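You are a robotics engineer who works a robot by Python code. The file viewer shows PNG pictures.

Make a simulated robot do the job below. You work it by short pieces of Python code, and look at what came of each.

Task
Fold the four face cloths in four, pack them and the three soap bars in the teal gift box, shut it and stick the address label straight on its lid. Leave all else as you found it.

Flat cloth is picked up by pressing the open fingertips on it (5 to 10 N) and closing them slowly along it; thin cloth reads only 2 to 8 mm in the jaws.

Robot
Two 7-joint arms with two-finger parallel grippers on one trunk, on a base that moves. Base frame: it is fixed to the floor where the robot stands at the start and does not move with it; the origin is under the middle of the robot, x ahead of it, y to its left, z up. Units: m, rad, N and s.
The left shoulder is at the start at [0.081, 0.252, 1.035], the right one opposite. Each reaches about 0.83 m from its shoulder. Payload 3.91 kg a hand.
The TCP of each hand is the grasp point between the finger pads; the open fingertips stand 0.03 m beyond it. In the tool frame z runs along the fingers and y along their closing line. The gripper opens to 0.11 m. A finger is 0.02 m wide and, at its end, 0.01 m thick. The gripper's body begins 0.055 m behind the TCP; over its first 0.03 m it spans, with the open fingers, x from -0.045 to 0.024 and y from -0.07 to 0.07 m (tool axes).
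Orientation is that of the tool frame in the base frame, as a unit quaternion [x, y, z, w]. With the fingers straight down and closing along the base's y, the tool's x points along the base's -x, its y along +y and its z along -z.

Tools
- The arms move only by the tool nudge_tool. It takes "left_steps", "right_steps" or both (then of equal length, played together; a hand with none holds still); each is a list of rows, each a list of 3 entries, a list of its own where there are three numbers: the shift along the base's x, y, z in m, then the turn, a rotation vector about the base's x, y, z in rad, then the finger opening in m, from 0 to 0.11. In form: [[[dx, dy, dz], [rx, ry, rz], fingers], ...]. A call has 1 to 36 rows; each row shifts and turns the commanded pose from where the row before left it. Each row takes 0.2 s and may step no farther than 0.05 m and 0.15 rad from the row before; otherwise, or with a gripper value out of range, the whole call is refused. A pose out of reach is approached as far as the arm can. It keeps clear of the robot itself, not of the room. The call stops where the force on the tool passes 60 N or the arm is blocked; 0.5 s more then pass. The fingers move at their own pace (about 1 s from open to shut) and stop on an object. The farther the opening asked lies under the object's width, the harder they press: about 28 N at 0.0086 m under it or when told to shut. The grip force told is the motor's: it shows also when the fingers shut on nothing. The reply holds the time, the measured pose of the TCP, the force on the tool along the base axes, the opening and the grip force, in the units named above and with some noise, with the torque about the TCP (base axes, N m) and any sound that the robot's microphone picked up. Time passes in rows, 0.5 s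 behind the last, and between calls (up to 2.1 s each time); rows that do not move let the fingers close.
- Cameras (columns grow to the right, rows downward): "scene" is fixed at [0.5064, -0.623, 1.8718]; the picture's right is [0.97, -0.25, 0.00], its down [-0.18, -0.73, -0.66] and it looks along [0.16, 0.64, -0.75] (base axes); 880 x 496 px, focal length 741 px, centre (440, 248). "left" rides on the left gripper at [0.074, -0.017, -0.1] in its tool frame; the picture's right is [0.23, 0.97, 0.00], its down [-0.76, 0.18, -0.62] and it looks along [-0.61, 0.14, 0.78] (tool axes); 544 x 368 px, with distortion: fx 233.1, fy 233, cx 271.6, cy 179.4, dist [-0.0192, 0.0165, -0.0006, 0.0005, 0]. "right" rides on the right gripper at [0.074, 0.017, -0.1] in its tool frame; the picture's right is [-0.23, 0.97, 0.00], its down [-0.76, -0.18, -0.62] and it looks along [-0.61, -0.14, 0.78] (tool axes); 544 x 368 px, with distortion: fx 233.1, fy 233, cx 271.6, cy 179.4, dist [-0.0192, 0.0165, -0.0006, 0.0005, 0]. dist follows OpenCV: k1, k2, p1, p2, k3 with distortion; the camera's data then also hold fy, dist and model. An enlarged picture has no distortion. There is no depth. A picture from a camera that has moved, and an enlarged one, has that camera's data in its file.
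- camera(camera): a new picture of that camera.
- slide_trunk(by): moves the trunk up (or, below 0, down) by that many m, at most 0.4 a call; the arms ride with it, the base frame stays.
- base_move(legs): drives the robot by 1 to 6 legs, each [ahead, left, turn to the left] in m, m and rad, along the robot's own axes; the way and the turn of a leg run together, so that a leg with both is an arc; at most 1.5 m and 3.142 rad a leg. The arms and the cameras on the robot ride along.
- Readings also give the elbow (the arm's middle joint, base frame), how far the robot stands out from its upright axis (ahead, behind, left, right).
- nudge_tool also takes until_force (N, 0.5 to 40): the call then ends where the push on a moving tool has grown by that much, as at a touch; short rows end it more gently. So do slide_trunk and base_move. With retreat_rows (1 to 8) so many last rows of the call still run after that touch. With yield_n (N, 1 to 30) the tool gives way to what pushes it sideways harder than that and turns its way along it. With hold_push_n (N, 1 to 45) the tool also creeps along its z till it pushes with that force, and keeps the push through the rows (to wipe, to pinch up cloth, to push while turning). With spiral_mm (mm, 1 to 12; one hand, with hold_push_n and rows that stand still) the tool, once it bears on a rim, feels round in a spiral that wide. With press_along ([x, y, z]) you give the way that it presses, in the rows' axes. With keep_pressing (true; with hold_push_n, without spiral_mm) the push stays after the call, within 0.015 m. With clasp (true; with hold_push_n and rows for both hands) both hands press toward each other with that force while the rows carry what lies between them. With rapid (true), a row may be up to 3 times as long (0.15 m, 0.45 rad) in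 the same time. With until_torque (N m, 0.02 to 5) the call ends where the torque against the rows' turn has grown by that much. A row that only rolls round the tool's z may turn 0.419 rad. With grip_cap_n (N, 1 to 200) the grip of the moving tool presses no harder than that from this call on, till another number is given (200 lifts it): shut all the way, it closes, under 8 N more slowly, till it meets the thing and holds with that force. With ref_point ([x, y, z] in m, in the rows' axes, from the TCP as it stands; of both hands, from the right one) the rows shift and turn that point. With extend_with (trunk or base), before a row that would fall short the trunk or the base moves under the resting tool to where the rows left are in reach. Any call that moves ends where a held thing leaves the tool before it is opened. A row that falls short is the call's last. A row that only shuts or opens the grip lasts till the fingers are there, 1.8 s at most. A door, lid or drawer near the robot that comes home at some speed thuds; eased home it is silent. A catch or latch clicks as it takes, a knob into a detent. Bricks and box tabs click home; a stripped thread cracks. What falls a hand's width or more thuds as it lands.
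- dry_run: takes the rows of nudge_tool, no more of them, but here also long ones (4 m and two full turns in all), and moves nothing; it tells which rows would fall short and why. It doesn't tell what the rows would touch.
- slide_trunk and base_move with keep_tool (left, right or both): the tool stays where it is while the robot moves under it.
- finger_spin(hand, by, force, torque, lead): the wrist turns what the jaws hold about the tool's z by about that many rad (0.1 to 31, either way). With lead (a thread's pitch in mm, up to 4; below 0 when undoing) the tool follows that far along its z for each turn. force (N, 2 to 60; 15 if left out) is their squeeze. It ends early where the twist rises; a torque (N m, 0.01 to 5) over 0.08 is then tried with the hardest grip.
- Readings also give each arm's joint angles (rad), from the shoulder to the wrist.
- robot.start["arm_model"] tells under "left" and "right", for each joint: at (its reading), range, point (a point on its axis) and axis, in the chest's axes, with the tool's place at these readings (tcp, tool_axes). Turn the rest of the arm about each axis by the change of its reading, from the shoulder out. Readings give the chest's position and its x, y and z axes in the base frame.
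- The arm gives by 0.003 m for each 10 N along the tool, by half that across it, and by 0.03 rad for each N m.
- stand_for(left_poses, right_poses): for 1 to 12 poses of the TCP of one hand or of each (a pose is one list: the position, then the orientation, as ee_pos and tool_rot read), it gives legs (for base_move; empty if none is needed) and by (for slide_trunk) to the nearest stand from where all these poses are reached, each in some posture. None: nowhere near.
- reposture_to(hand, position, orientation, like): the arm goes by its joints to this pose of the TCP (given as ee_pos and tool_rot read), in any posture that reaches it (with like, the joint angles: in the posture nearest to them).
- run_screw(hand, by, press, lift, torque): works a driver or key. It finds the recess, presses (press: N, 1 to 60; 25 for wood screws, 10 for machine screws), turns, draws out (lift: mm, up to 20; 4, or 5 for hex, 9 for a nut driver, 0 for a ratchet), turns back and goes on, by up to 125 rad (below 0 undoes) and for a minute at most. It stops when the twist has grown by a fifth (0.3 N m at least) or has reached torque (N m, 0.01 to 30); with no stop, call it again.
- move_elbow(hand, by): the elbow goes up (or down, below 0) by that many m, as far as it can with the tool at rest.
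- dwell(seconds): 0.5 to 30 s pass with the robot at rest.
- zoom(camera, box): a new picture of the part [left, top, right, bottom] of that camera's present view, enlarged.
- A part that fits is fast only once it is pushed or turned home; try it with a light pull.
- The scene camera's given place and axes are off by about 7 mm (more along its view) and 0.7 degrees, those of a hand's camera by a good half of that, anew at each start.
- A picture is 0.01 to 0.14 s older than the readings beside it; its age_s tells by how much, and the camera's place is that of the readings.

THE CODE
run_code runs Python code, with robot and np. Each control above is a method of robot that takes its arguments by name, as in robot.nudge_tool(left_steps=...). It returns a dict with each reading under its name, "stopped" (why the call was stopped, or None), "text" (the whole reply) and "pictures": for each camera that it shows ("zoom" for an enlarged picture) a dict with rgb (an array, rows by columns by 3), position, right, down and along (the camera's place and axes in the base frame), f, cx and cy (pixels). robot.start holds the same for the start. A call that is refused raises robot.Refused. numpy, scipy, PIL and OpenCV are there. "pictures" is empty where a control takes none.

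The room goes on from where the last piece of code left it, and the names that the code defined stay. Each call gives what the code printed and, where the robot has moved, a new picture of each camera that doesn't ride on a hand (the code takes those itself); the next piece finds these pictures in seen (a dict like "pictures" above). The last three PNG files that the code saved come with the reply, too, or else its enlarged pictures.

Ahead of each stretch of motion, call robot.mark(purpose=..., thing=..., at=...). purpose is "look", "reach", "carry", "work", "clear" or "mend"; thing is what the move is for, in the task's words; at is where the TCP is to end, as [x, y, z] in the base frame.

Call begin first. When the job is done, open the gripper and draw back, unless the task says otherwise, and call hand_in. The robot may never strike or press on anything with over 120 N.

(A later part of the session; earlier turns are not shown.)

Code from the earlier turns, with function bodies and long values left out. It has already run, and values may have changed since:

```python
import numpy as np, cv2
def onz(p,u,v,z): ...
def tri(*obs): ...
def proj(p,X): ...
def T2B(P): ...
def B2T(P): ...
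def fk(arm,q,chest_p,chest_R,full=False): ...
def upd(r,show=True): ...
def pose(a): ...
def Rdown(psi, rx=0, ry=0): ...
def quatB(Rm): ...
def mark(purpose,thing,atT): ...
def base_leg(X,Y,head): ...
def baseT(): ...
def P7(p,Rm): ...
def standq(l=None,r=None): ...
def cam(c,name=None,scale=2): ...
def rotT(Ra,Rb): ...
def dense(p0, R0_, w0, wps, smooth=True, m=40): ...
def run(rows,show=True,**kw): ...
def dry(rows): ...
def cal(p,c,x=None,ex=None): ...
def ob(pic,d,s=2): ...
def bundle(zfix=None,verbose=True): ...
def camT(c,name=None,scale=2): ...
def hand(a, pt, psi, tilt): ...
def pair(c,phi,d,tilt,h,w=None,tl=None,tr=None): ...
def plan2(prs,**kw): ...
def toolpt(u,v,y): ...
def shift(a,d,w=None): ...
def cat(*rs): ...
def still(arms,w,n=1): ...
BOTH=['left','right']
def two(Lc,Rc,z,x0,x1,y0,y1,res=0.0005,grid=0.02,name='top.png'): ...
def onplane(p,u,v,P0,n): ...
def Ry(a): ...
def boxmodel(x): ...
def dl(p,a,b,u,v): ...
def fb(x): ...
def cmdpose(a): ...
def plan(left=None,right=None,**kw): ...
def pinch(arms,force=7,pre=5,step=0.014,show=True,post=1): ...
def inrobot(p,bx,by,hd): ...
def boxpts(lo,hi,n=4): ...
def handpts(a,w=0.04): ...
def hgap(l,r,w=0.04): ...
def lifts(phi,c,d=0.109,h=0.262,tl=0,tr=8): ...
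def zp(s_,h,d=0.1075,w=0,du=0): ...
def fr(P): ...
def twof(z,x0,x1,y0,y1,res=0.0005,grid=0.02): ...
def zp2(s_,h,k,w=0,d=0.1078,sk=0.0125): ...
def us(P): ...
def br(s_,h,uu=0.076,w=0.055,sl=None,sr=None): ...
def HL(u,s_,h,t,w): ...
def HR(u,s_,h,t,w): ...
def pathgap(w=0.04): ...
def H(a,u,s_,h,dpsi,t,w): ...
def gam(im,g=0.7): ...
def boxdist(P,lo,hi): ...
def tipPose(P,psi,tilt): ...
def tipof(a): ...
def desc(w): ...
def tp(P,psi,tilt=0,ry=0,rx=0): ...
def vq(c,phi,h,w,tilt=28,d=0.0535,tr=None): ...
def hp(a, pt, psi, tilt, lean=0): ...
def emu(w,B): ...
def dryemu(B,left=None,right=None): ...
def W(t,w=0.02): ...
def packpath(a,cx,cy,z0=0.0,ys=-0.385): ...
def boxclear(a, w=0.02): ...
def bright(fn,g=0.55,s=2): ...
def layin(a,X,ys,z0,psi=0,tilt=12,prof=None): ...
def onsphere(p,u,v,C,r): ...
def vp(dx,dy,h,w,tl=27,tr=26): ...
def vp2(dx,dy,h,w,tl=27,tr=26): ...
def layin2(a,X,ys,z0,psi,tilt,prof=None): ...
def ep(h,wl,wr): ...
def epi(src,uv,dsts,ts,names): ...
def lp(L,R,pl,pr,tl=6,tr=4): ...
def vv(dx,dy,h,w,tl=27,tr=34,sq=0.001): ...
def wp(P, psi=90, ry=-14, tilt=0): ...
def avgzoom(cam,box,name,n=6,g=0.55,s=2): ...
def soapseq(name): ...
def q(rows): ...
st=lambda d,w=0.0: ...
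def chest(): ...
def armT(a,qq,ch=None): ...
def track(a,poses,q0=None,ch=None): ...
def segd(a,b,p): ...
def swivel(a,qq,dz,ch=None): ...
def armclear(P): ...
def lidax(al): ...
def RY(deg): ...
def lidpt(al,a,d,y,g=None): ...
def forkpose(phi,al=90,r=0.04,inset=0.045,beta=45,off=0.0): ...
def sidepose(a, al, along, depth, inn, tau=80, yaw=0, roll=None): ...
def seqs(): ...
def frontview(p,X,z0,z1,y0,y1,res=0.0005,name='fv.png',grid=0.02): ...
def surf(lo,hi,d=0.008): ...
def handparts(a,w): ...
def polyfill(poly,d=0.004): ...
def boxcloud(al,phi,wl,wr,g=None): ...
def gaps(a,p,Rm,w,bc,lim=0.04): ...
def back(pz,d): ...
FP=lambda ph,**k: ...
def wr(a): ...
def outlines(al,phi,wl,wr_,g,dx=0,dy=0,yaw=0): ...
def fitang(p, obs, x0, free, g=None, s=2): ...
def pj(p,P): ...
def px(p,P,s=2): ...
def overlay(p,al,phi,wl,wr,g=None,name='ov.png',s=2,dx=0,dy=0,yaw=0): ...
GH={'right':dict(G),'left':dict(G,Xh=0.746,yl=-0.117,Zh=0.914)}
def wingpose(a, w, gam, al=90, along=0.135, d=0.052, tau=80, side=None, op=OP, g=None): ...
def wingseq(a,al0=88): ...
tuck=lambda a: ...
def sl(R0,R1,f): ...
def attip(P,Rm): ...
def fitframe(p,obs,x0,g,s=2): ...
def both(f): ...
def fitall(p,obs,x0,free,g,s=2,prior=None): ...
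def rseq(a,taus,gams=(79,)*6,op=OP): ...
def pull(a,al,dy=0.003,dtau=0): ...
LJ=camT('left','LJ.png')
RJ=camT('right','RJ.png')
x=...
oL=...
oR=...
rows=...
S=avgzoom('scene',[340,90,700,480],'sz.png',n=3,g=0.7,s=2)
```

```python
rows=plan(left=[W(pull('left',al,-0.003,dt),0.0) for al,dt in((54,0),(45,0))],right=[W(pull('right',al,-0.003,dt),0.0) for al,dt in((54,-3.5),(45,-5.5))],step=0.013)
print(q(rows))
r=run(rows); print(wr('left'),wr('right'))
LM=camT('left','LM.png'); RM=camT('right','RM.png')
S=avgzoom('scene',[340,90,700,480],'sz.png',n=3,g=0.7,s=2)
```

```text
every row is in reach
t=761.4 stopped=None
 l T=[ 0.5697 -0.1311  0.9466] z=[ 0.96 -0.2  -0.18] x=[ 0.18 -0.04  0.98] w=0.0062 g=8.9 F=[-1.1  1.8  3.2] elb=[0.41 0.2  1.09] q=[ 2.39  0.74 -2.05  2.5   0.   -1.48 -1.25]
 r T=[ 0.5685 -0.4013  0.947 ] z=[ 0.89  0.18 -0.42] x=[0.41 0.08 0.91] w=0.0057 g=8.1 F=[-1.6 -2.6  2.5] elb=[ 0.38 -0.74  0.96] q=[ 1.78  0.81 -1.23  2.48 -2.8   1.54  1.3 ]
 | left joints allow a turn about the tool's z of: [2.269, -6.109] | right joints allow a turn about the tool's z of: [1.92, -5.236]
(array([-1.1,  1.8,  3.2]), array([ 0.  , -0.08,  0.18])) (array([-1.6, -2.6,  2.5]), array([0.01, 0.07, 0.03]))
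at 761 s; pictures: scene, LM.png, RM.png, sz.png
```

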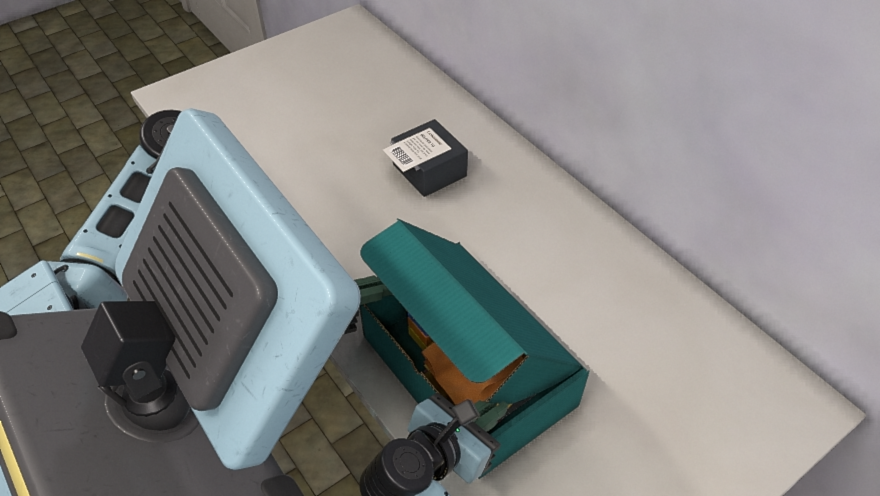

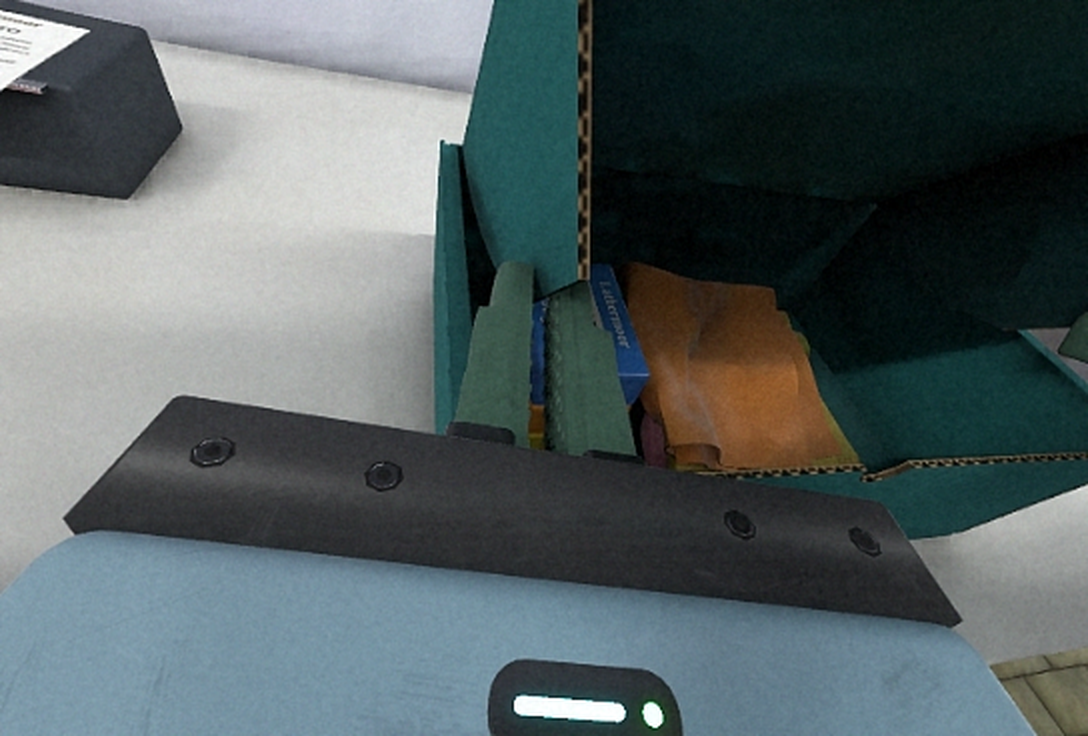

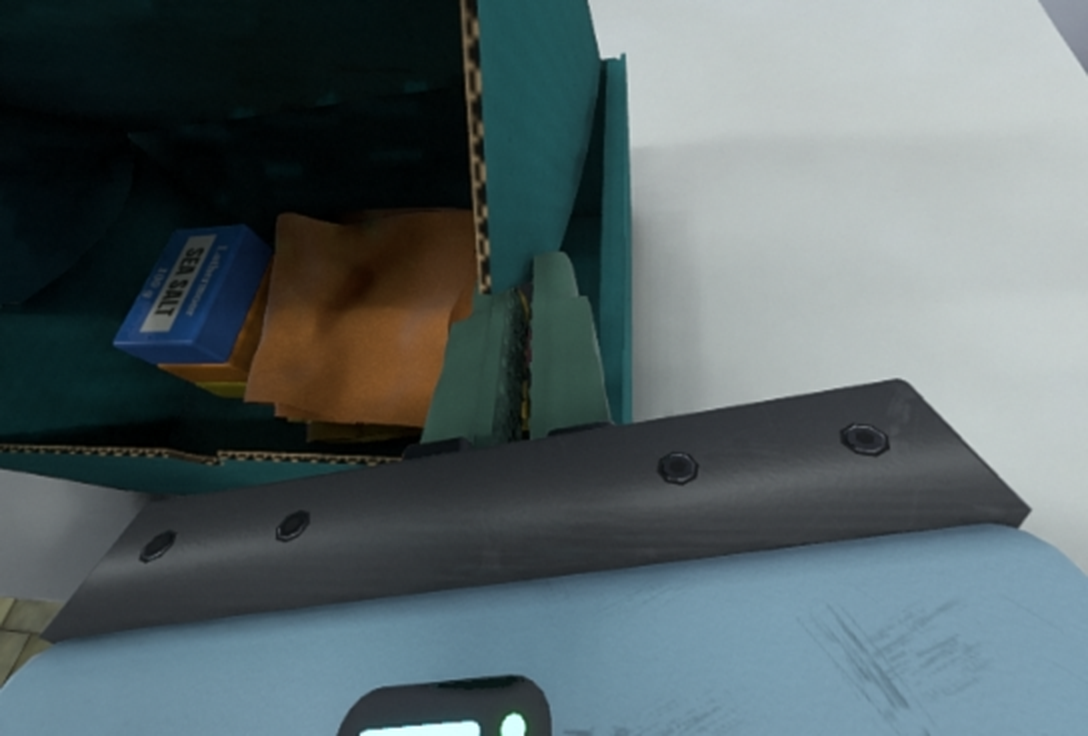

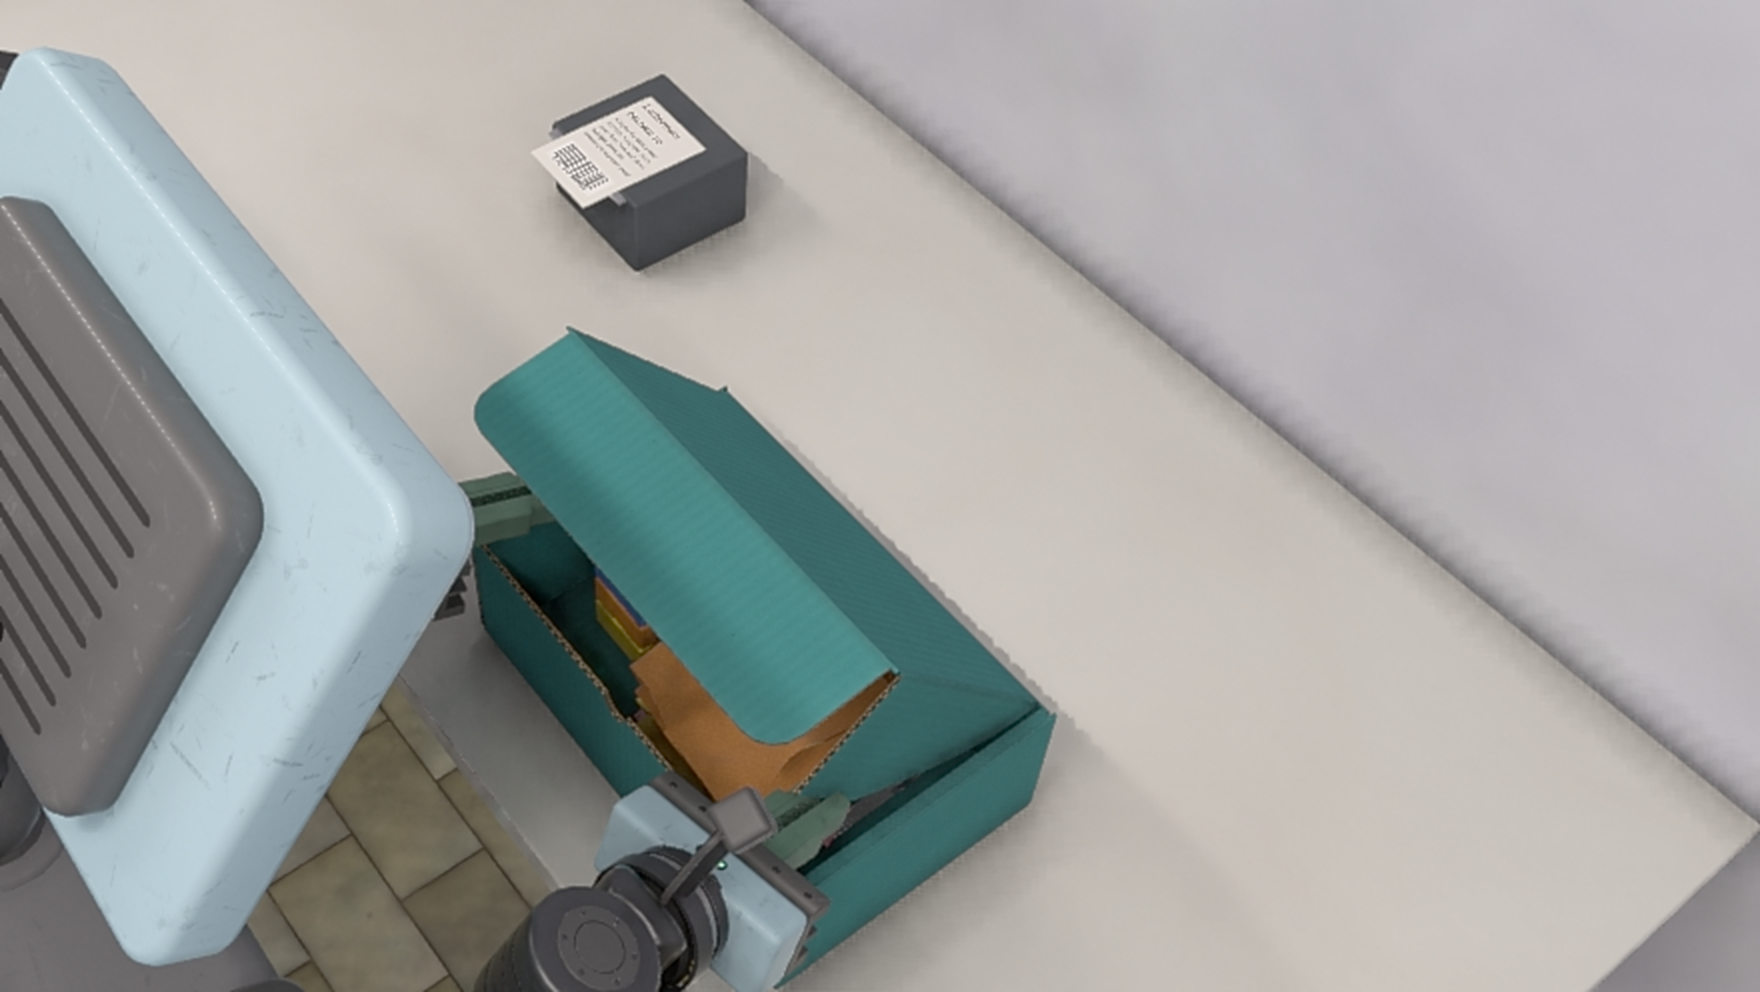

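```python
x=fitang(S,[('lid',1,(899,673)),('lid',2,(568,327)),('rim',0,(726,387)),('rim',6,(483,625)),('rim',3,(1056,714)),('rim',4,(1031,805)),('flap',(2,3),(600,580)),('flap',(0,1),(830,715))],dict(al=45,phi=60,wl=100,wr=100),['al','phi','dx','dy','yaw']); print(x)
oR=fitall(RM,[('wr',5,(485,292)),('wr',(5,6),(470,3)),('rim',3,(624,54)),('rim',(2,3),(634,400)),('rim',(1,2),(5,448)),('rim',(1,2),(395,460)),('lid',(0,1),(590,3))],x,['al','wr'],GH['right']); print('R',oR)
oL=fitall(LM,[('wl',5,(584,280)),('wl',(5,6),(586,3)),('rim',0,(441,142)),('rim',(0,1),(434,400)),('rim',(1,2),(1085,454)),('rim',(1,2),(760,474)),('lid',(2,3),(492,3))],x,['al','wl'],GH['left']); print('L',oL)
print(tipof('right'),tipof('left'))
```

```text
res [-0.5  1.6 -1.9 -0.9  0.2 -1.7  0.1  0.2 -0.1  0.8 -1.3 -0.7 -2.4  1.9]
{'dx': -0.0043, 'dy': -0.0031, 'yaw': 0.2445, 'al': 49.8047, 'phi': 61.8662, 'wl': 100, 'wr': 100}
res [ 0.3  0.5  0.6  7.   1.2  8.7  2.5 -2.  -5.4  3.4 -0.6 -1. ]
R (array([ 0.0101, -0.0018, -0.0031]), {'al': np.float64(49.5), 'wr': np.float64(100.4)})
res [ 2.8  0.4  4.5 -3.8 -1.5 11.8 -3.2  0.4 -6.1  3.6  0.5 -1.4]
L (array([ 0.0109,  0.0015, -0.0041]), {'al': np.float64(48.2), 'wl': np.float64(101.2)})
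[ 0.5952 -0.396   0.9345] [ 0.5986 -0.137   0.9411]
at 761 s; pictures: none, as the robot has not moved
```

```python
GH['right'].update(Xh=0.744,yr=-0.412,yl=-0.114,Zh=0.910); GH['left'].update(Xh=0.748,yl=-0.121,yr=-0.419,Zh=0.916)
def lidpress(al,a=0.125,y=-0.355,gap=0.0,psi=5,tilt=0,rx=12,g=None):
    # the tips' front corner on the lid's outer face
    g=g or GH['right']; P=lidpt(al,a,-0.002-gap,y,g); Rm=tp((0,0,0),psi,tilt,rx=rx)[1]
    return P-Rm@[-0.01,0,0.03],Rm
print(lidpress(49)[1][:,2])
wyr=[W(tp((0.571,-0.399,0.937),12,50),0.045),W(tp((0.566,-0.465,0.948),14,42),0.04),W(tp((0.61,-0.505,1.0),12,28),0.02),W(tp((0.685,-0.465,1.045),8,8,rx=10),0.012),W(tp((0.70,-0.39,1.04),5,0,rx=12),0.012),W(lidpress(49,gap=0.02),0.012)]
rows=plan(right=wyr,step=0.04,rstep=0.14); print(len(rows['right_steps']),q(rows))
bc=boxcloud(49.5,61,90,90,GH['right'])
for (p,Rm),(qq,P),row in zip(zip(*plan.tr['right']),track('right',list(zip(*plan.tr['right']))),[[0,0,0.045]]+rows['right_steps']):
    print(np.round(P[3],2),np.round(qq,2),gaps('right',p,Rm,row[2],bc,0.02))
```

```text
[ 0.      0.2079 -0.9781]
13 every row is in reach
[ 0.38 -0.73  0.96] [ 1.78  0.81 -1.23  2.48 -2.8   1.54  1.3 ] {'f+:wr': 0.005, 'f+:walls': 0.015}
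[ 0.39 -0.73  0.96] [ 1.81  0.8  -1.2   2.49 -2.67  1.58  1.29] {'f+:wr': 0.001, 'f+:walls': 0.015}
[ 0.4  -0.73  0.98] [ 1.87  0.79 -1.15  2.47 -2.46  1.64  1.27] {'f+:wr': 0.004, 'f+:walls': 0.018}
[ 0.39 -0.74  0.99] [ 1.9   0.82 -1.1   2.44 -2.28  1.64  1.21] {'f+:wr': 0.02}
[ 0.35 -0.78  1.  ] [ 1.91  0.98 -1.02  2.42 -2.09  1.57  1.08] {'f-:wr': 0.018}
[ 0.35 -0.78  1.02] [ 1.96  1.01 -0.98  2.32 -1.92  1.6   0.97] {}
[ 0.36 -0.77  1.03] [ 2.05  0.95 -0.98  2.12 -1.79  1.7   0.85] {}
[ 0.39 -0.75  1.05] [ 2.13  0.85 -0.99  1.89 -1.71  1.79  0.78] {}
[ 0.42 -0.71  1.07] [ 2.2   0.7  -1.01  1.61 -1.66  1.86  0.71] {}
[ 0.44 -0.67  1.09] [ 2.26  0.56 -1.03  1.33 -1.62  1.92  0.64] {}
[ 0.45 -0.63  1.1 ] [ 2.29  0.44 -1.05  1.15 -1.61  1.94  0.63] {}
[ 0.47 -0.59  1.1 ] [ 2.32  0.31 -1.07  0.98 -1.6   1.96  0.64] {}
[ 0.47 -0.57  1.1 ] [ 2.3   0.25 -1.08  0.97 -1.59  1.94  0.69] {}
[ 0.47 -0.57  1.09] [ 2.27  0.24 -1.08  1.03 -1.59  1.92  0.75] {'f+:lid': 0.02}
at 761 s; pictures: scene
```

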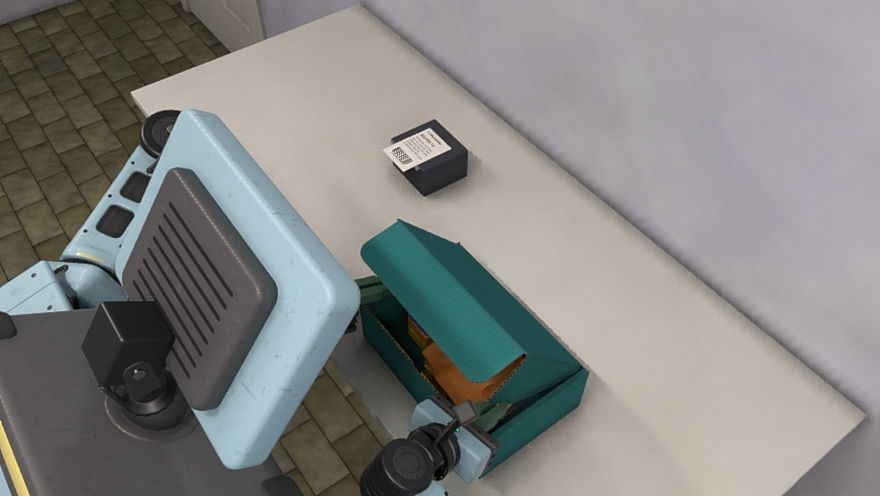

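```python
mark('reach','gift box',lidpress(49)[0])
r=run(still(['right'],0.045,1)); print(wr('left'))
rows=plan(right=wyr,step=0.04,rstep=0.14)
r=run(rows); print(wr('left'),wr('right'))
RN=camT('right','RN.png')
S=avgzoom('scene',[340,140,700,496],'sz.png',n=3,g=0.7,s=2)
```

```text
t=762.4 stopped=None
 l T=[ 0.5697 -0.1311  0.9463] z=[ 0.96 -0.2  -0.18] x=[ 0.18 -0.04  0.98] w=0.0062 g=9.4 F=[-1.2  1.5  2.9] elb=[0.41 0.2  1.09] q=[ 2.39  0.74 -2.05  2.5   0.   -1.48 -1.25]
 r T=[ 0.5695 -0.4     0.9463] z=[ 0.89  0.18 -0.42] x=[0.41 0.08 0.91] w=0.0448 g=0.0 F=[-0.6 -1.5  1.6] elb=[ 0.38 -0.73  0.96] q=[ 1.78  0.81 -1.23  2.48 -2.8   1.54  1.3 ]
 | right joints allow a turn about the tool's z of: [1.92, -5.236]
(array([-1.2,  1.5,  2.9]), array([ 0.01, -0.06,  0.18]))
t=765.6 stopped=None
 l T=[ 0.5699 -0.1308  0.9457] z=[ 0.96 -0.19 -0.19] x=[ 0.18 -0.04  0.98] w=0.0062 g=9.0 F=[-0.5  1.5  1.8] elb=[0.41 0.2  1.09] q=[ 2.39  0.74 -2.05  2.5   0.01 -1.49 -1.25]
 r T=[ 0.6882 -0.3607  1.048 ] z=[-0.01  0.21 -0.98] x=[1.   0.09 0.01] w=0.0116 g=0.0 F=[-0.7  0.2  0.6] elb=[ 0.47 -0.58  1.12] q=[ 2.39  0.28 -1.32  1.02 -1.38  1.8   0.73]
 | right joints allow a turn about the tool's z of: [2.269, -3.665]
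(array([-0.5,  1.5,  1.8]), array([-0.02,  0.04,  0.16])) (array([-0.7,  0.2,  0.6]), array([-0.01, -0.08, -0.02]))
at 766 s; pictures: scene, RN.png, sz.png
```

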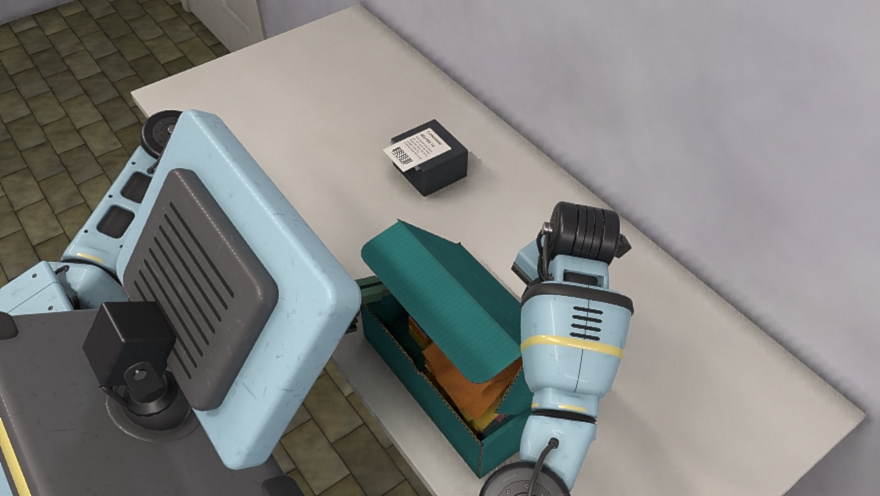

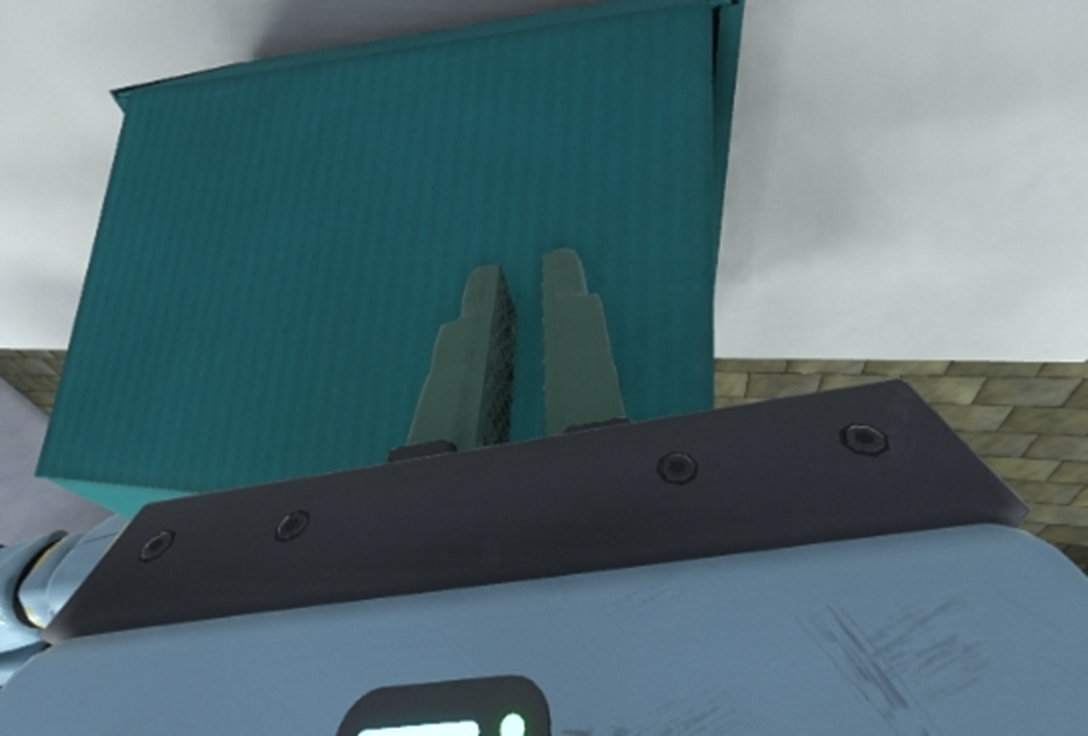

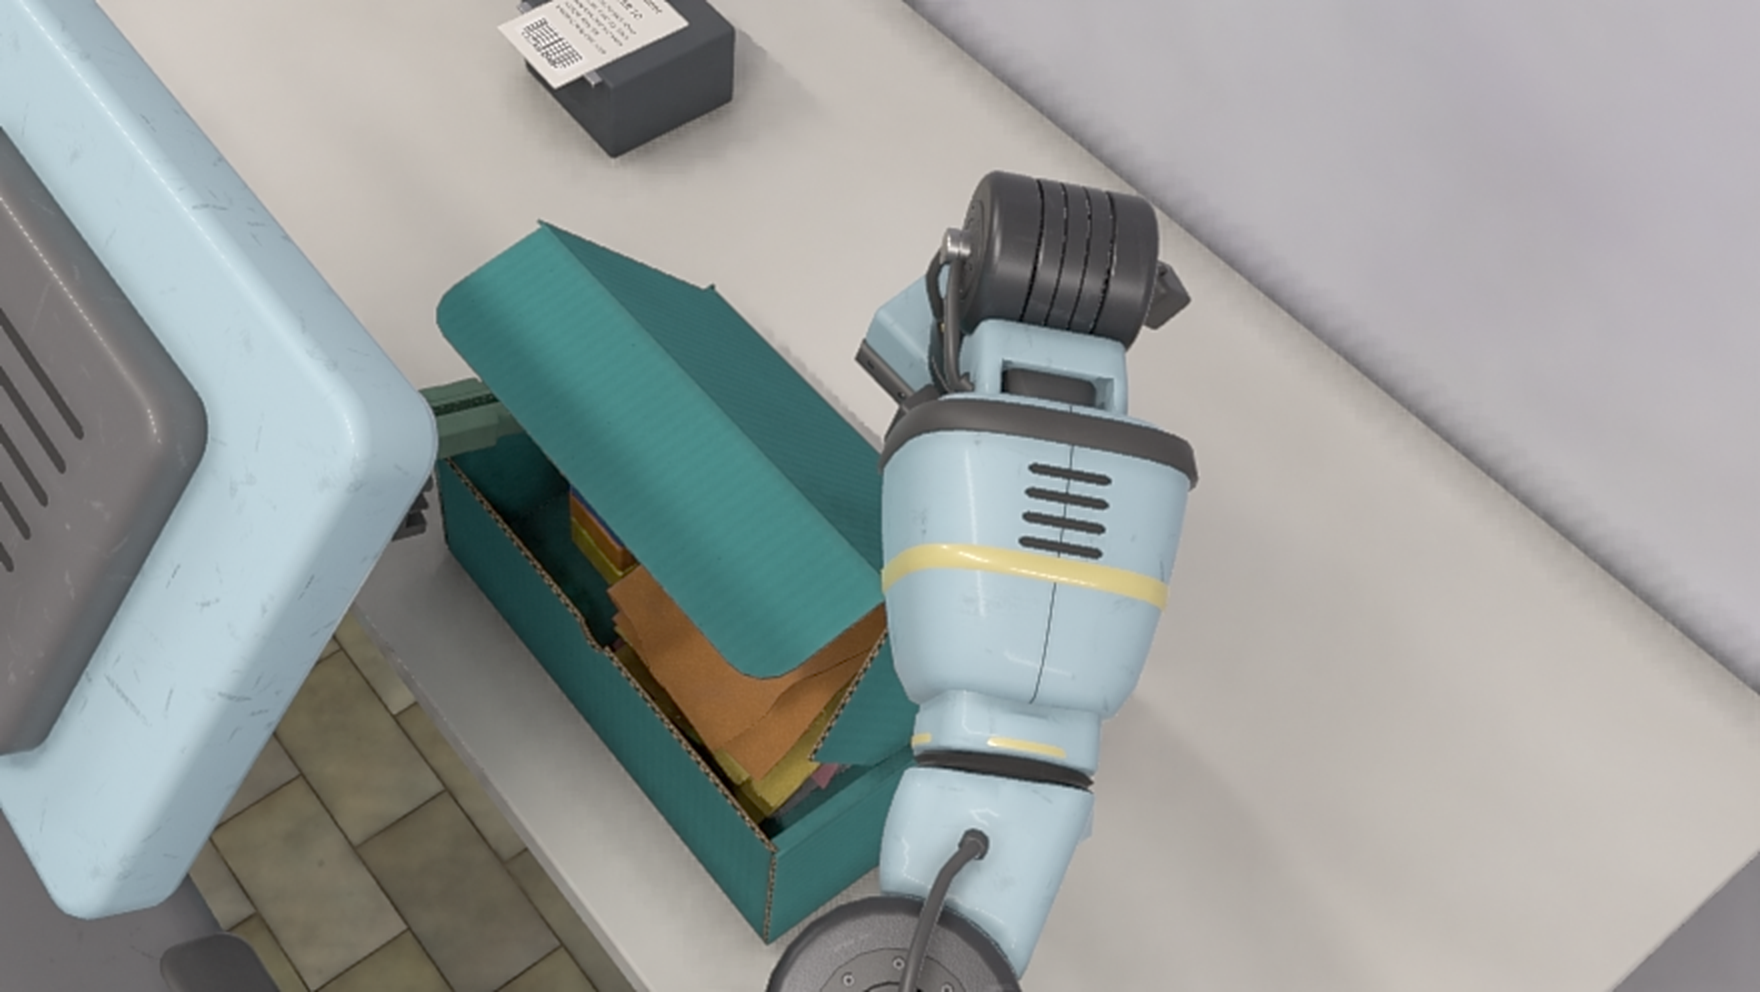

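```python
oR=fitall(RN,[('lid',2,(35,475)),('rim',0,(110,92)),('lid',3,(126,110)),('lid',(0,1),(713,400)),('rim',(2,3),(733,150)),('rim',(2,3),(743,3))],dict(al=49.5,phi=61,wl=100,wr=90),['al'],GH['right']); print('R',oR)
def flappush(al,phi,r=0.06,y=-0.205,gap=0.0,psi=0,tilt=32,g=None):
    g=g or GH['left']; p=np.radians(phi); off=0.002+gap
    P=lidpt(al,g['L']+r*np.cos(p)+off*np.sin(p),r*np.sin(p)-off*np.cos(p),y,g)
    Rm=tp((0,0,0),psi,tilt)[1]; d=np.radians(phi-al); nu=np.array([-np.sin(d),0,np.cos(d)])
    k=-0.01*np.clip(nu@Rm[:,0]/0.1,-1,1)
    return P-Rm@[k,0,0.03],Rm
wyl=[W(tp((0.572,-0.135,0.944),350,66),0.045),W(tp((0.53,-0.14,0.948),352,50),0.045),W(tp((0.487,-0.165,0.965),356,38),0.045),W(tp((0.478,-0.195,1.015),0,33),0.045),W(flappush(36,61,gap=0.018),0.045)]
tk=[(36,62),(33,75),(30,92),(27,106),(23,109),(18,109)]
rows=plan(left=wyl+[W(flappush(*t),0.045) for t in tk],step=0.04,rstep=0.14); print(len(rows['left_steps']),q(rows))
rows=plan(left=wyl,step=0.04,rstep=0.14)
for al in (49,):
  bc=boxcloud(al,61,90,90,GH['left'])
  for (p,Rm),(qq,P) in zip(zip(*plan.tr['left']),track('left',list(zip(*plan.tr['left'])))):
    print(np.round(p+Rm@[0,0,.03],3),np.round(P[3],2),np.round(qq,2),gaps('left',p,Rm,0.045,bc,0.02))
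for t in tk: print(t,np.round(flappush(*t)[0],3),gaps('left',*flappush(*t),0.045,boxcloud(*t,90,90,GH['left']),0.025),round(hgap(flappush(*t),lidpress(t[0])),3))
```

```text
res [ -0.    3.9   0.7   5.4   2.5 -10.3  -3.3   2.4  -3.6  -0.5   0.2   0.8]
R (array([-0.0016,  0.0007,  0.0023]), {'al': np.float64(49.9)})
13 left hand would fall short: row 1, 2, 3, 4, 5, 6 (row 1: joint 4 at its end (1 is at the shoulder); short by 0.004 m and 0.017 rad; another posture of the arm reaches the last pose; with extend_with t
[ 0.599 -0.136  0.94 ] [0.41 0.2  1.08] [ 2.39  0.74 -2.05  2.5   0.01 -1.49 -1.25] {'f-:wl': 0.006, 'f-:walls': 0.014}
[ 0.591 -0.136  0.941] [0.4 0.2 1.1] [ 2.43  0.74 -2.02  2.52  0.15 -1.48 -1.27] {'f-:wl': 0.007, 'f-:walls': 0.016}
[ 0.576 -0.135  0.944] [0.4  0.2  1.11] [ 2.49  0.75 -1.95  2.55  0.39 -1.47 -1.3 ] {'f-:wl': 0.008, 'f-:walls': 0.018}
[ 0.559 -0.135  0.945] [0.4  0.19 1.13] [ 2.55  0.74 -1.89  2.56  0.62 -1.46 -1.33] {'f-:wl': 0.016}
[ 0.54  -0.138  0.946] [0.39 0.19 1.15] [ 2.6   0.72 -1.82  2.55  0.86 -1.46 -1.35] {}
[ 0.516 -0.145  0.951] [0.4  0.17 1.16] [ 2.65  0.67 -1.75  2.54  1.09 -1.48 -1.33] {}
[ 0.49  -0.162  0.962] [0.4  0.15 1.18] [ 2.69  0.58 -1.66  2.48  1.34 -1.52 -1.3 ] {}
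[ 0.481 -0.181  0.989] [0.4  0.13 1.21] [ 2.74  0.51 -1.59  2.38  1.51 -1.55 -1.3 ] {}
[ 0.478 -0.196  1.017] [0.4  0.11 1.22] [ 2.79  0.45 -1.54  2.27  1.64 -1.58 -1.33] {}
[ 0.508 -0.204  1.029] [0.4  0.1  1.22] [ 2.77  0.44 -1.55  2.15  1.63 -1.58 -1.43] {}
[ 0.533 -0.205  1.031] [0.41 0.1  1.21] [ 2.75  0.43 -1.57  2.07  1.6  -1.57 -1.5 ] {'f+:flap': 0.004, 'f-:flap': 0.004}
(36, 62) [ 0.525 -0.205  1.039] {'f+:flap': 0.002, 'f-:flap': 0.002} 0.111
(33, 75) [ 0.511 -0.205  1.006] {'f+:flap': 0.002, 'f-:flap': 0.002} 0.121
(30, 92) [ 0.521 -0.205  0.984] {'f+:flap': 0.002, 'f-:flap': 0.002} 0.11
(27, 106) [ 0.533 -0.205  0.968] {'f+:flap': 0.002, 'f-:flap': 0.002, 'f+:walls': 0.022, 'f-:walls': 0.022} 0.1
(23, 109) [ 0.534 -0.205  0.954] {'f+:flap': 0.002, 'f-:flap': 0.002, 'f+:walls': 0.008, 'f-:walls': 0.008} 0.098
(18, 109) [ 0.533 -0.205  0.938] {'f+:flap': 0.002, 'f-:flap': 0.002, 'f+:walls': 0.001, 'f-:walls': 0.002} 0.099
at 766 s; pictures: scene
```

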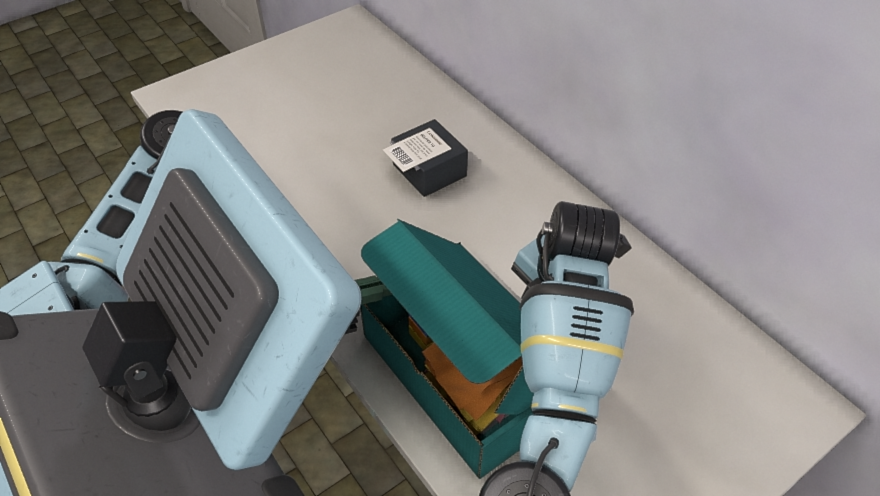

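```python
GH['right'].update(Xh=0.743,Zh=0.911)
e,n=lidax(49.5)
mark('reach','gift box',lidpress(49.5)[0])
r=run({'right_steps':[st(n*0.008,0.012)]+[st(n*0.004,0.012)]*4},until_force=1.5); print(wr('right'),wr('left'), (pose('right')[0]-lidpress(49.5)[0])@n)
for t1,t2,t3 in((56,41,32),(52,38,30)):
    wyl=[W(tp((0.574,-0.137,0.944),350,t1),0.045),W(tp((0.535,-0.15,0.948),352,t2),0.045),W(tp((0.49,-0.175,0.965),356,t3),0.045),W(tp((0.48,-0.20,1.01),0,32),0.045)]
    rows=plan(left=wyl,step=0.04,rstep=0.14); print(len(rows['left_steps']),q(rows))
    bc=boxcloud(49,61,90,90,GH['left'])
    for (p,Rm),(qq,P) in zip(zip(*plan.tr['left']),track('left',list(zip(*plan.tr['left'])))):
        print(np.round(p+Rm@[0,0,.03],3),np.round(qq[3],2),gaps('left',p,Rm,0.045,bc,0.025))
```

```text
t=767.3 stopped=stopped in row 5 (right hand): the force on the tool changed by as much as was asked; the commanded pose now lies on the row's line, as far along as the tool got
 l T=[ 0.5703 -0.1304  0.9457] z=[ 0.96 -0.19 -0.18] x=[ 0.18 -0.04  0.98] w=0.0054 g=7.2 F=[1.3 1.4 1.1] elb=[0.41 0.19 1.09] q=[ 2.39  0.74 -2.05  2.5   0.01 -1.49 -1.25]
 r T=[ 0.6754 -0.3609  1.0364] z=[-0.01  0.21 -0.98] x=[1.   0.09 0.01] w=0.0116 g=0.1 F=[-0.3 -0.2  0.8] elb=[ 0.46 -0.59  1.11] q=[ 2.36  0.33 -1.32  1.14 -1.37  1.78  0.79]
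 | right joints allow a turn about the tool's z of: [2.269, -3.665] | stopped in row 5 (right hand): the force on the tool changed by as much as was asked; the commanded pose now lies on the row's line, as far along as the tool got
(array([-0.3, -0.2,  0.8]), array([ 0.02, -0.02, -0.01])) (array([1.3, 1.4, 1.1]), array([-0.02,  0.05,  0.15])) -0.001280642922370598
9 every row is in reach
[ 0.599 -0.136  0.94 ] 2.5 {'f-:wl': 0.007, 'f+:walls': 0.022, 'f-:walls': 0.014}
[ 0.598 -0.136  0.941] 2.5 {'f-:wl': 0.007, 'f-:walls': 0.015}
[ 0.591 -0.136  0.942] 2.5 {'f-:wl': 0.007, 'f-:walls': 0.017}
[ 0.581 -0.137  0.943] 2.49 {'f-:wl': 0.006, 'f-:walls': 0.018}
[ 0.568 -0.138  0.945] 2.47 {'f-:wl': 0.009, 'f+:walls': 0.023, 'f-:walls': 0.021}
[ 0.549 -0.144  0.946] 2.44 {'f-:wl': 0.021, 'f+:walls': 0.023, 'f-:walls': 0.023}
[ 0.523 -0.155  0.951] 2.41 {}
[ 0.491 -0.174  0.964] 2.37 {}
[ 0.482 -0.191  0.991] 2.31 {}
[ 0.48 -0.2   1.01] 2.26 {}
9 every row is in reach
[ 0.599 -0.136  0.94 ] 2.5 {'f-:wl': 0.007, 'f+:walls': 0.022, 'f-:walls': 0.014}
[ 0.598 -0.136  0.941] 2.5 {'f-:wl': 0.007, 'f-:walls': 0.015}
[ 0.593 -0.136  0.941] 2.49 {'f-:wl': 0.007, 'f-:walls': 0.016}
[ 0.584 -0.136  0.943] 2.47 {'f-:wl': 0.006, 'f-:walls': 0.018}
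[ 0.573 -0.137  0.944] 2.44 {'f-:wl': 0.006, 'f+:walls': 0.025, 'f-:walls': 0.02}
[ 0.555 -0.142  0.945] 2.41 {'f-:wl': 0.017, 'f+:walls': 0.023, 'f-:walls': 0.023}
[ 0.528 -0.153  0.95 ] 2.38 {}
[ 0.493 -0.172  0.963] 2.35 {}
[ 0.482 -0.191  0.99 ] 2.3 {}
[ 0.48 -0.2   1.01] 2.26 {}
at 767 s; pictures: scene
```

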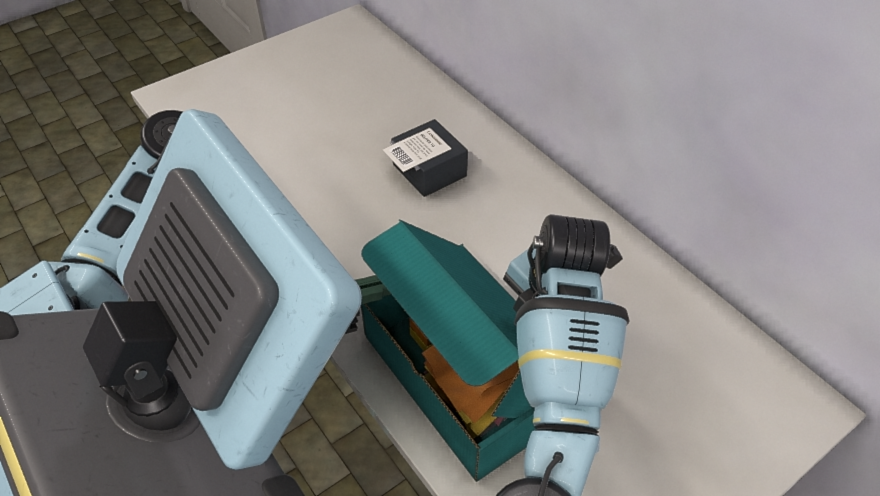

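```python
wyl=[W(tp((0.574,-0.137,0.944),350,56),0.045),W(tp((0.535,-0.15,0.948),352,41),0.045),W(tp((0.487,-0.175,0.965),356,32),0.045),W(tp((0.475,-0.20,1.01),0,32),0.045)]
r=run(still(['left'],0.045,1),False); print(wr('right'),wr('left'))
mark('reach','gift box',flappush(34,61,r=0.05)[0])
rows=plan(left=wyl,step=0.04,rstep=0.14); print(q(rows))
r=run(rows); print(wr('right'),wr('left'))
RO=camT('right','RO.png'); LO=camT('left','LO.png')
S=avgzoom('scene',[340,140,700,496],'sz.png',n=3,g=0.7,s=2)
```

```text
(array([ 0.3, -0. ,  1.3]), array([-0.  , -0.05, -0.01])) (array([ 0.7, -0.6,  0.1]), array([-0.01,  0.05,  0.05]))
every row is in reach
t=770.4 stopped=None
 l T=[ 0.4595 -0.2003  1.0358] z=[ 0.53 -0.   -0.85] x=[0.85 0.   0.53] w=0.0446 g=0.1 F=[ 0.1 -0.7  0.3] elb=[0.41 0.1  1.2 ] q=[ 2.71  0.44 -1.48  2.26  1.62 -1.64 -1.31]
 r T=[ 0.6759 -0.3611  1.0368] z=[-0.01  0.21 -0.98] x=[1.   0.09 0.01] w=0.0116 g=0.0 F=[0.8 0.1 1.8] elb=[ 0.46 -0.59  1.11] q=[ 2.36  0.33 -1.32  1.14 -1.37  1.78  0.79]
 | left joints allow a turn about the tool's z of: [1.571, -4.189]
(array([0.8, 0.1, 1.8]), array([-0.02, -0.06, -0.01])) (array([ 0.1, -0.7,  0.3]), array([0.06, 0.06, 0.03]))
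at 770 s; pictures: scene, RO.png, LO.png, sz.png
```

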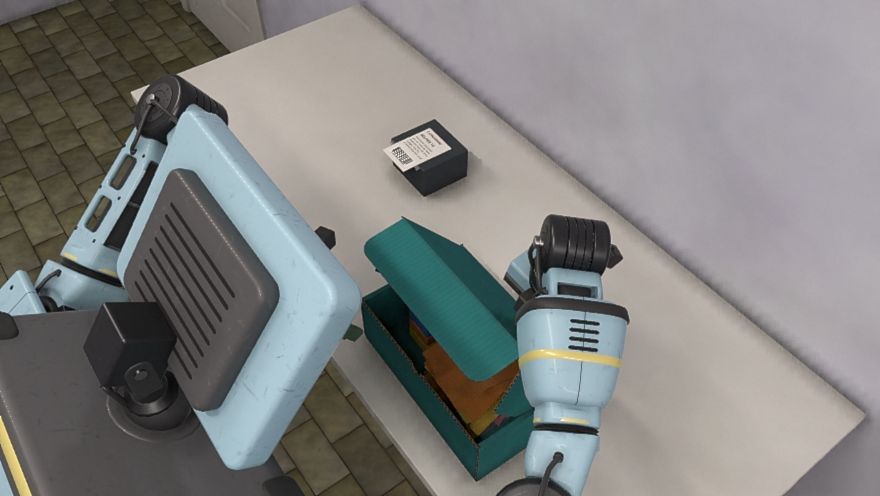

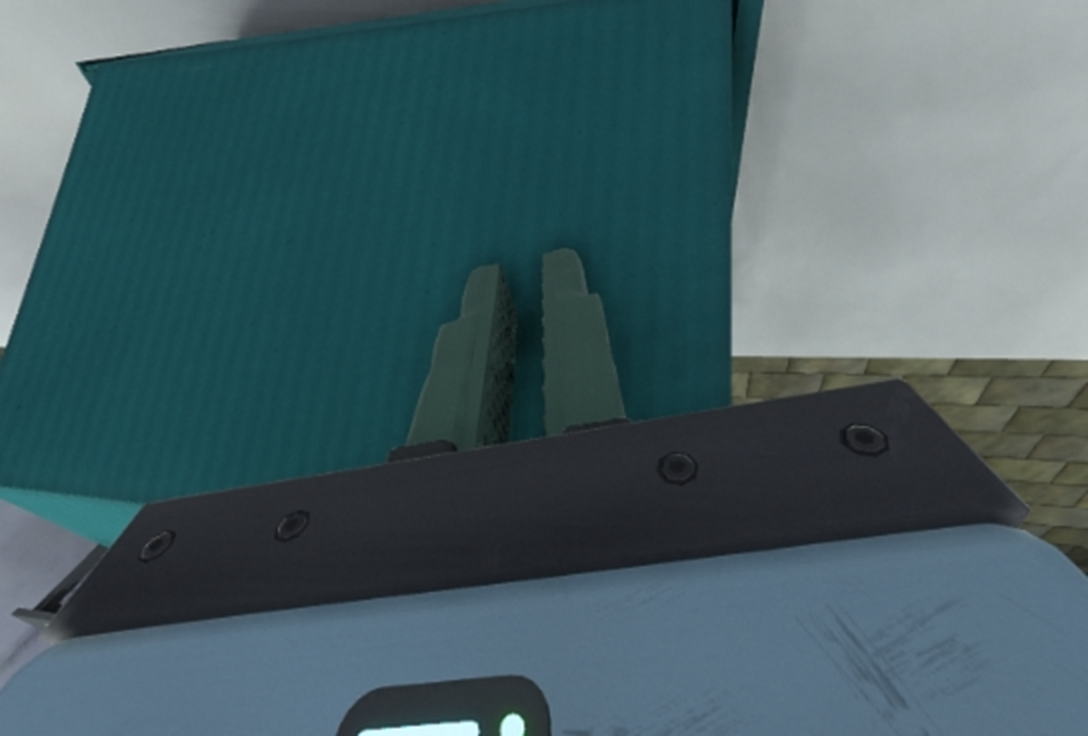

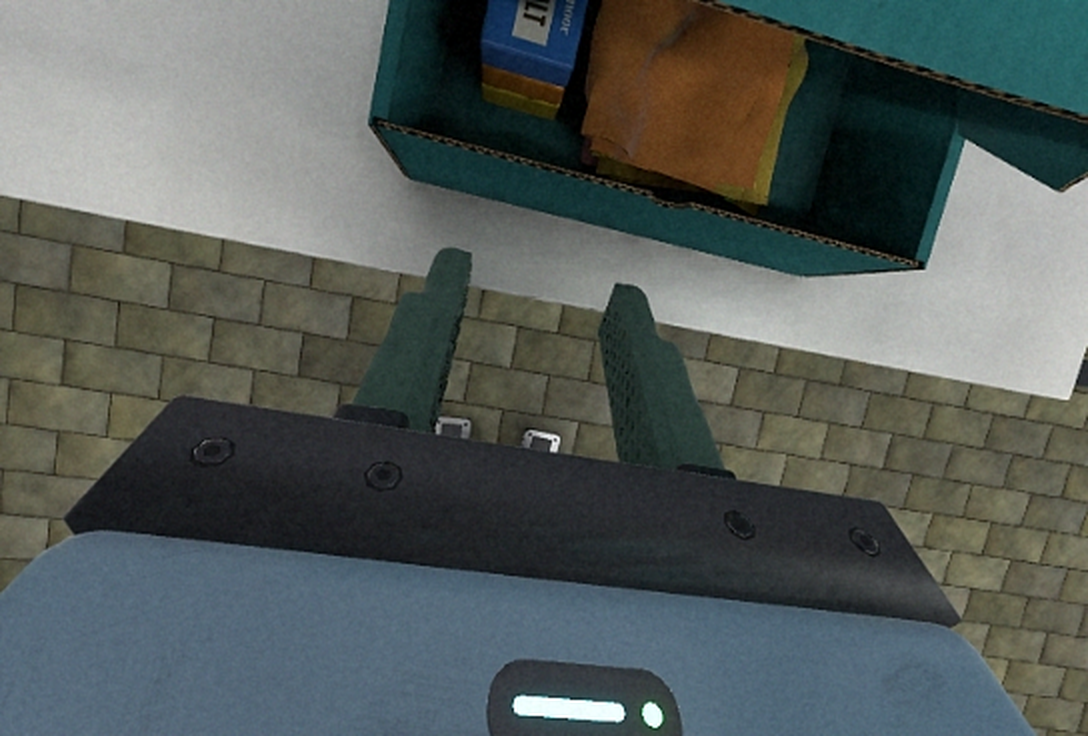

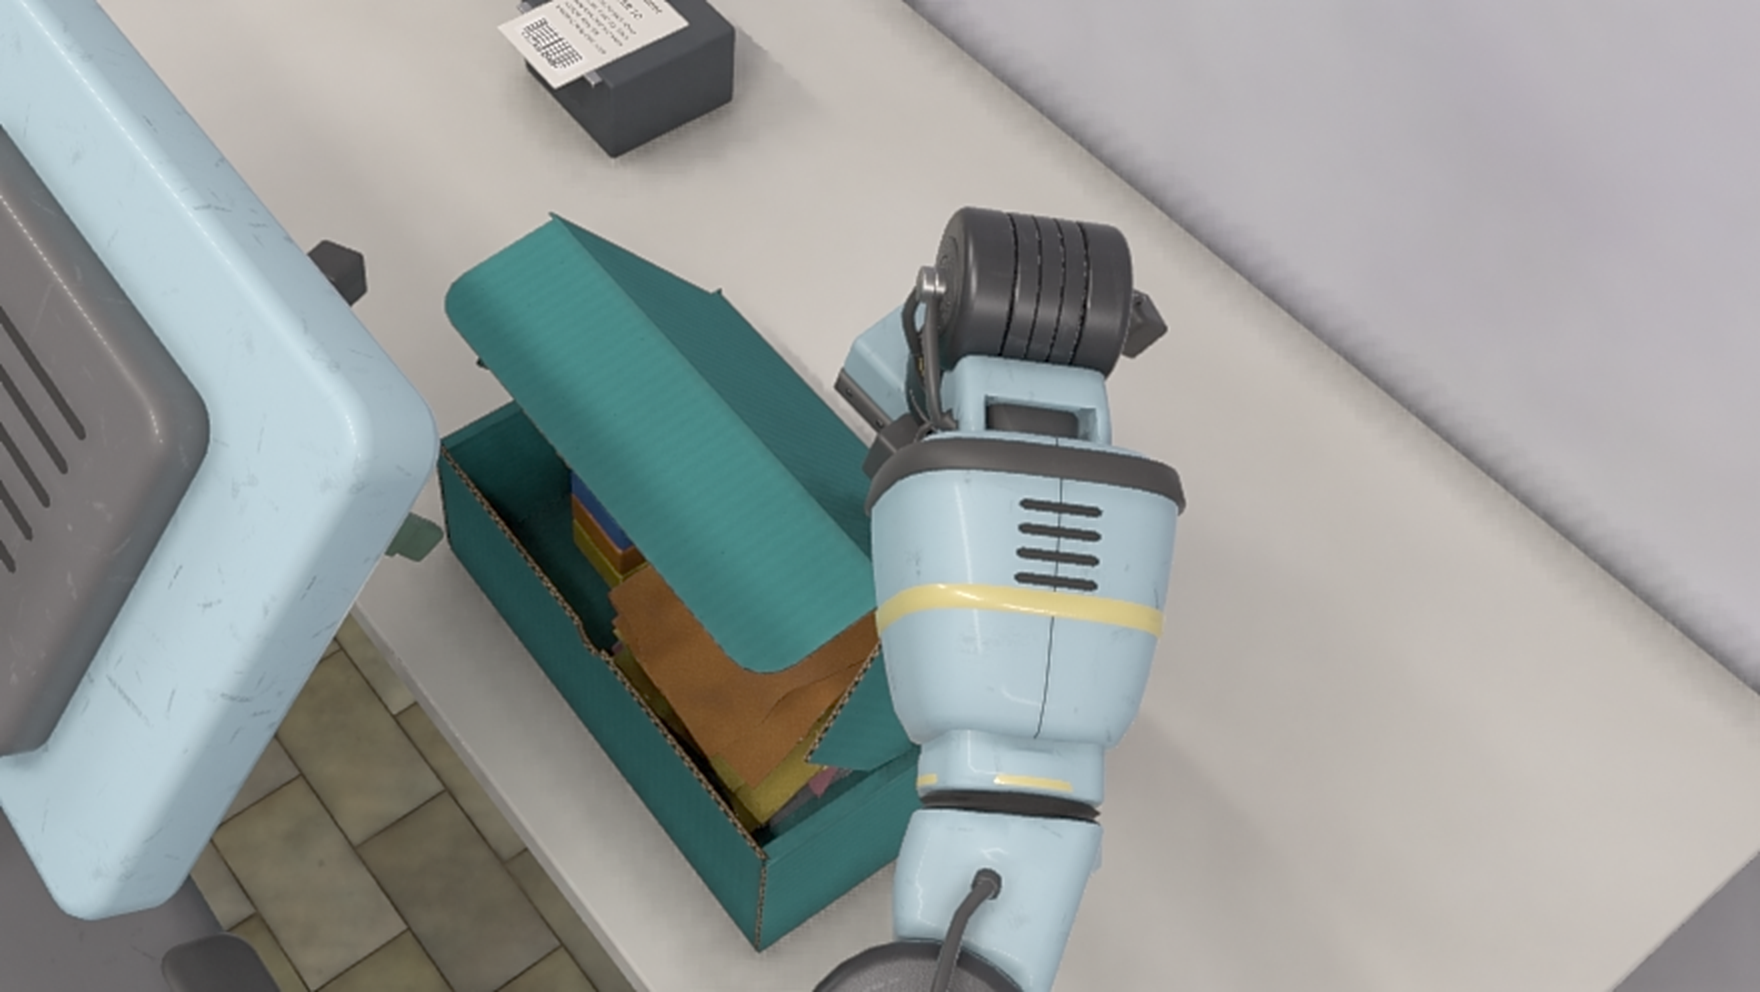

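```python
x=fitang(S,[('lid',2,(551,212)),('rim',0,(721,289)),('rim',1,(441,443)),('rim',6,(449,548)),('rim',2,(768,860)),('rim',5,(760,951)),('flap',(2,3),(600,510)),('flap',(0,1),(830,640)),('wr',5,(807,760))],dict(al=50,phi=60,wl=90,wr=90),['al','phi','wr','dx','dy','yaw']); print(x)
oL=fitall(LO,[('rim',1,(369,122)),('rim',2,(926,268)),('rim',6,(410,179)),('rim',5,(803,277)),('flap',(2,3),(720,7)),('flap',(2,3),(1085,113)),('wr',5,(1062,190))],x,['al','phi','yaw'],GH['left']); print('L',oL)
oR=fitall(RO,[('rim',0,(76,63)),('lid',3,(92,85)),('lid',(2,3),(3,352)),('lid',(1,2),(3,486)),('lid',(1,2),(140,505)),('lid',(0,1),(730,400)),('lid',(0,1),(731,30)),('rim',(2,3),(738,170)),('rim',(2,3),(763,3))],x,['al','yaw'],GH['right']); print('R',oR)
```

```text
res [-1.7  0.9  0.8 -1.8 -4.5 -2.5  1.7 -3.2  0.4  3.2  0.1  1.2 -1.3  1.6
  0.8 -0.7]
{'dx': -0.0051, 'dy': -0.0072, 'yaw': -1.1762, 'al': 51.1324, 'phi': 57.4987, 'wl': 90, 'wr': 88.7264}
res [ 1.2 -1.3  3.  -1.5 -1.4  3.1 -5.   0.7 -0.8  0.8 -0.1  0.1 -0.4 -2.1
 -1.2]
L (array([-0.0011, -0.0063, -0.0037]), {'al': np.float64(50.4), 'phi': np.float64(57.0), 'yaw': np.float64(-0.9)})
res [ -0.2   7.    3.1 -12.3  -1.    2.3   1.6  -0.2  -1.5  -1.9   2.2   0.2
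  -0.9   0.2]
R (array([ 0.0006, -0.0027,  0.0005]), {'al': np.float64(51.9), 'yaw': np.float64(-0.0)})
at 770 s; pictures: none, as the robot has not moved
```

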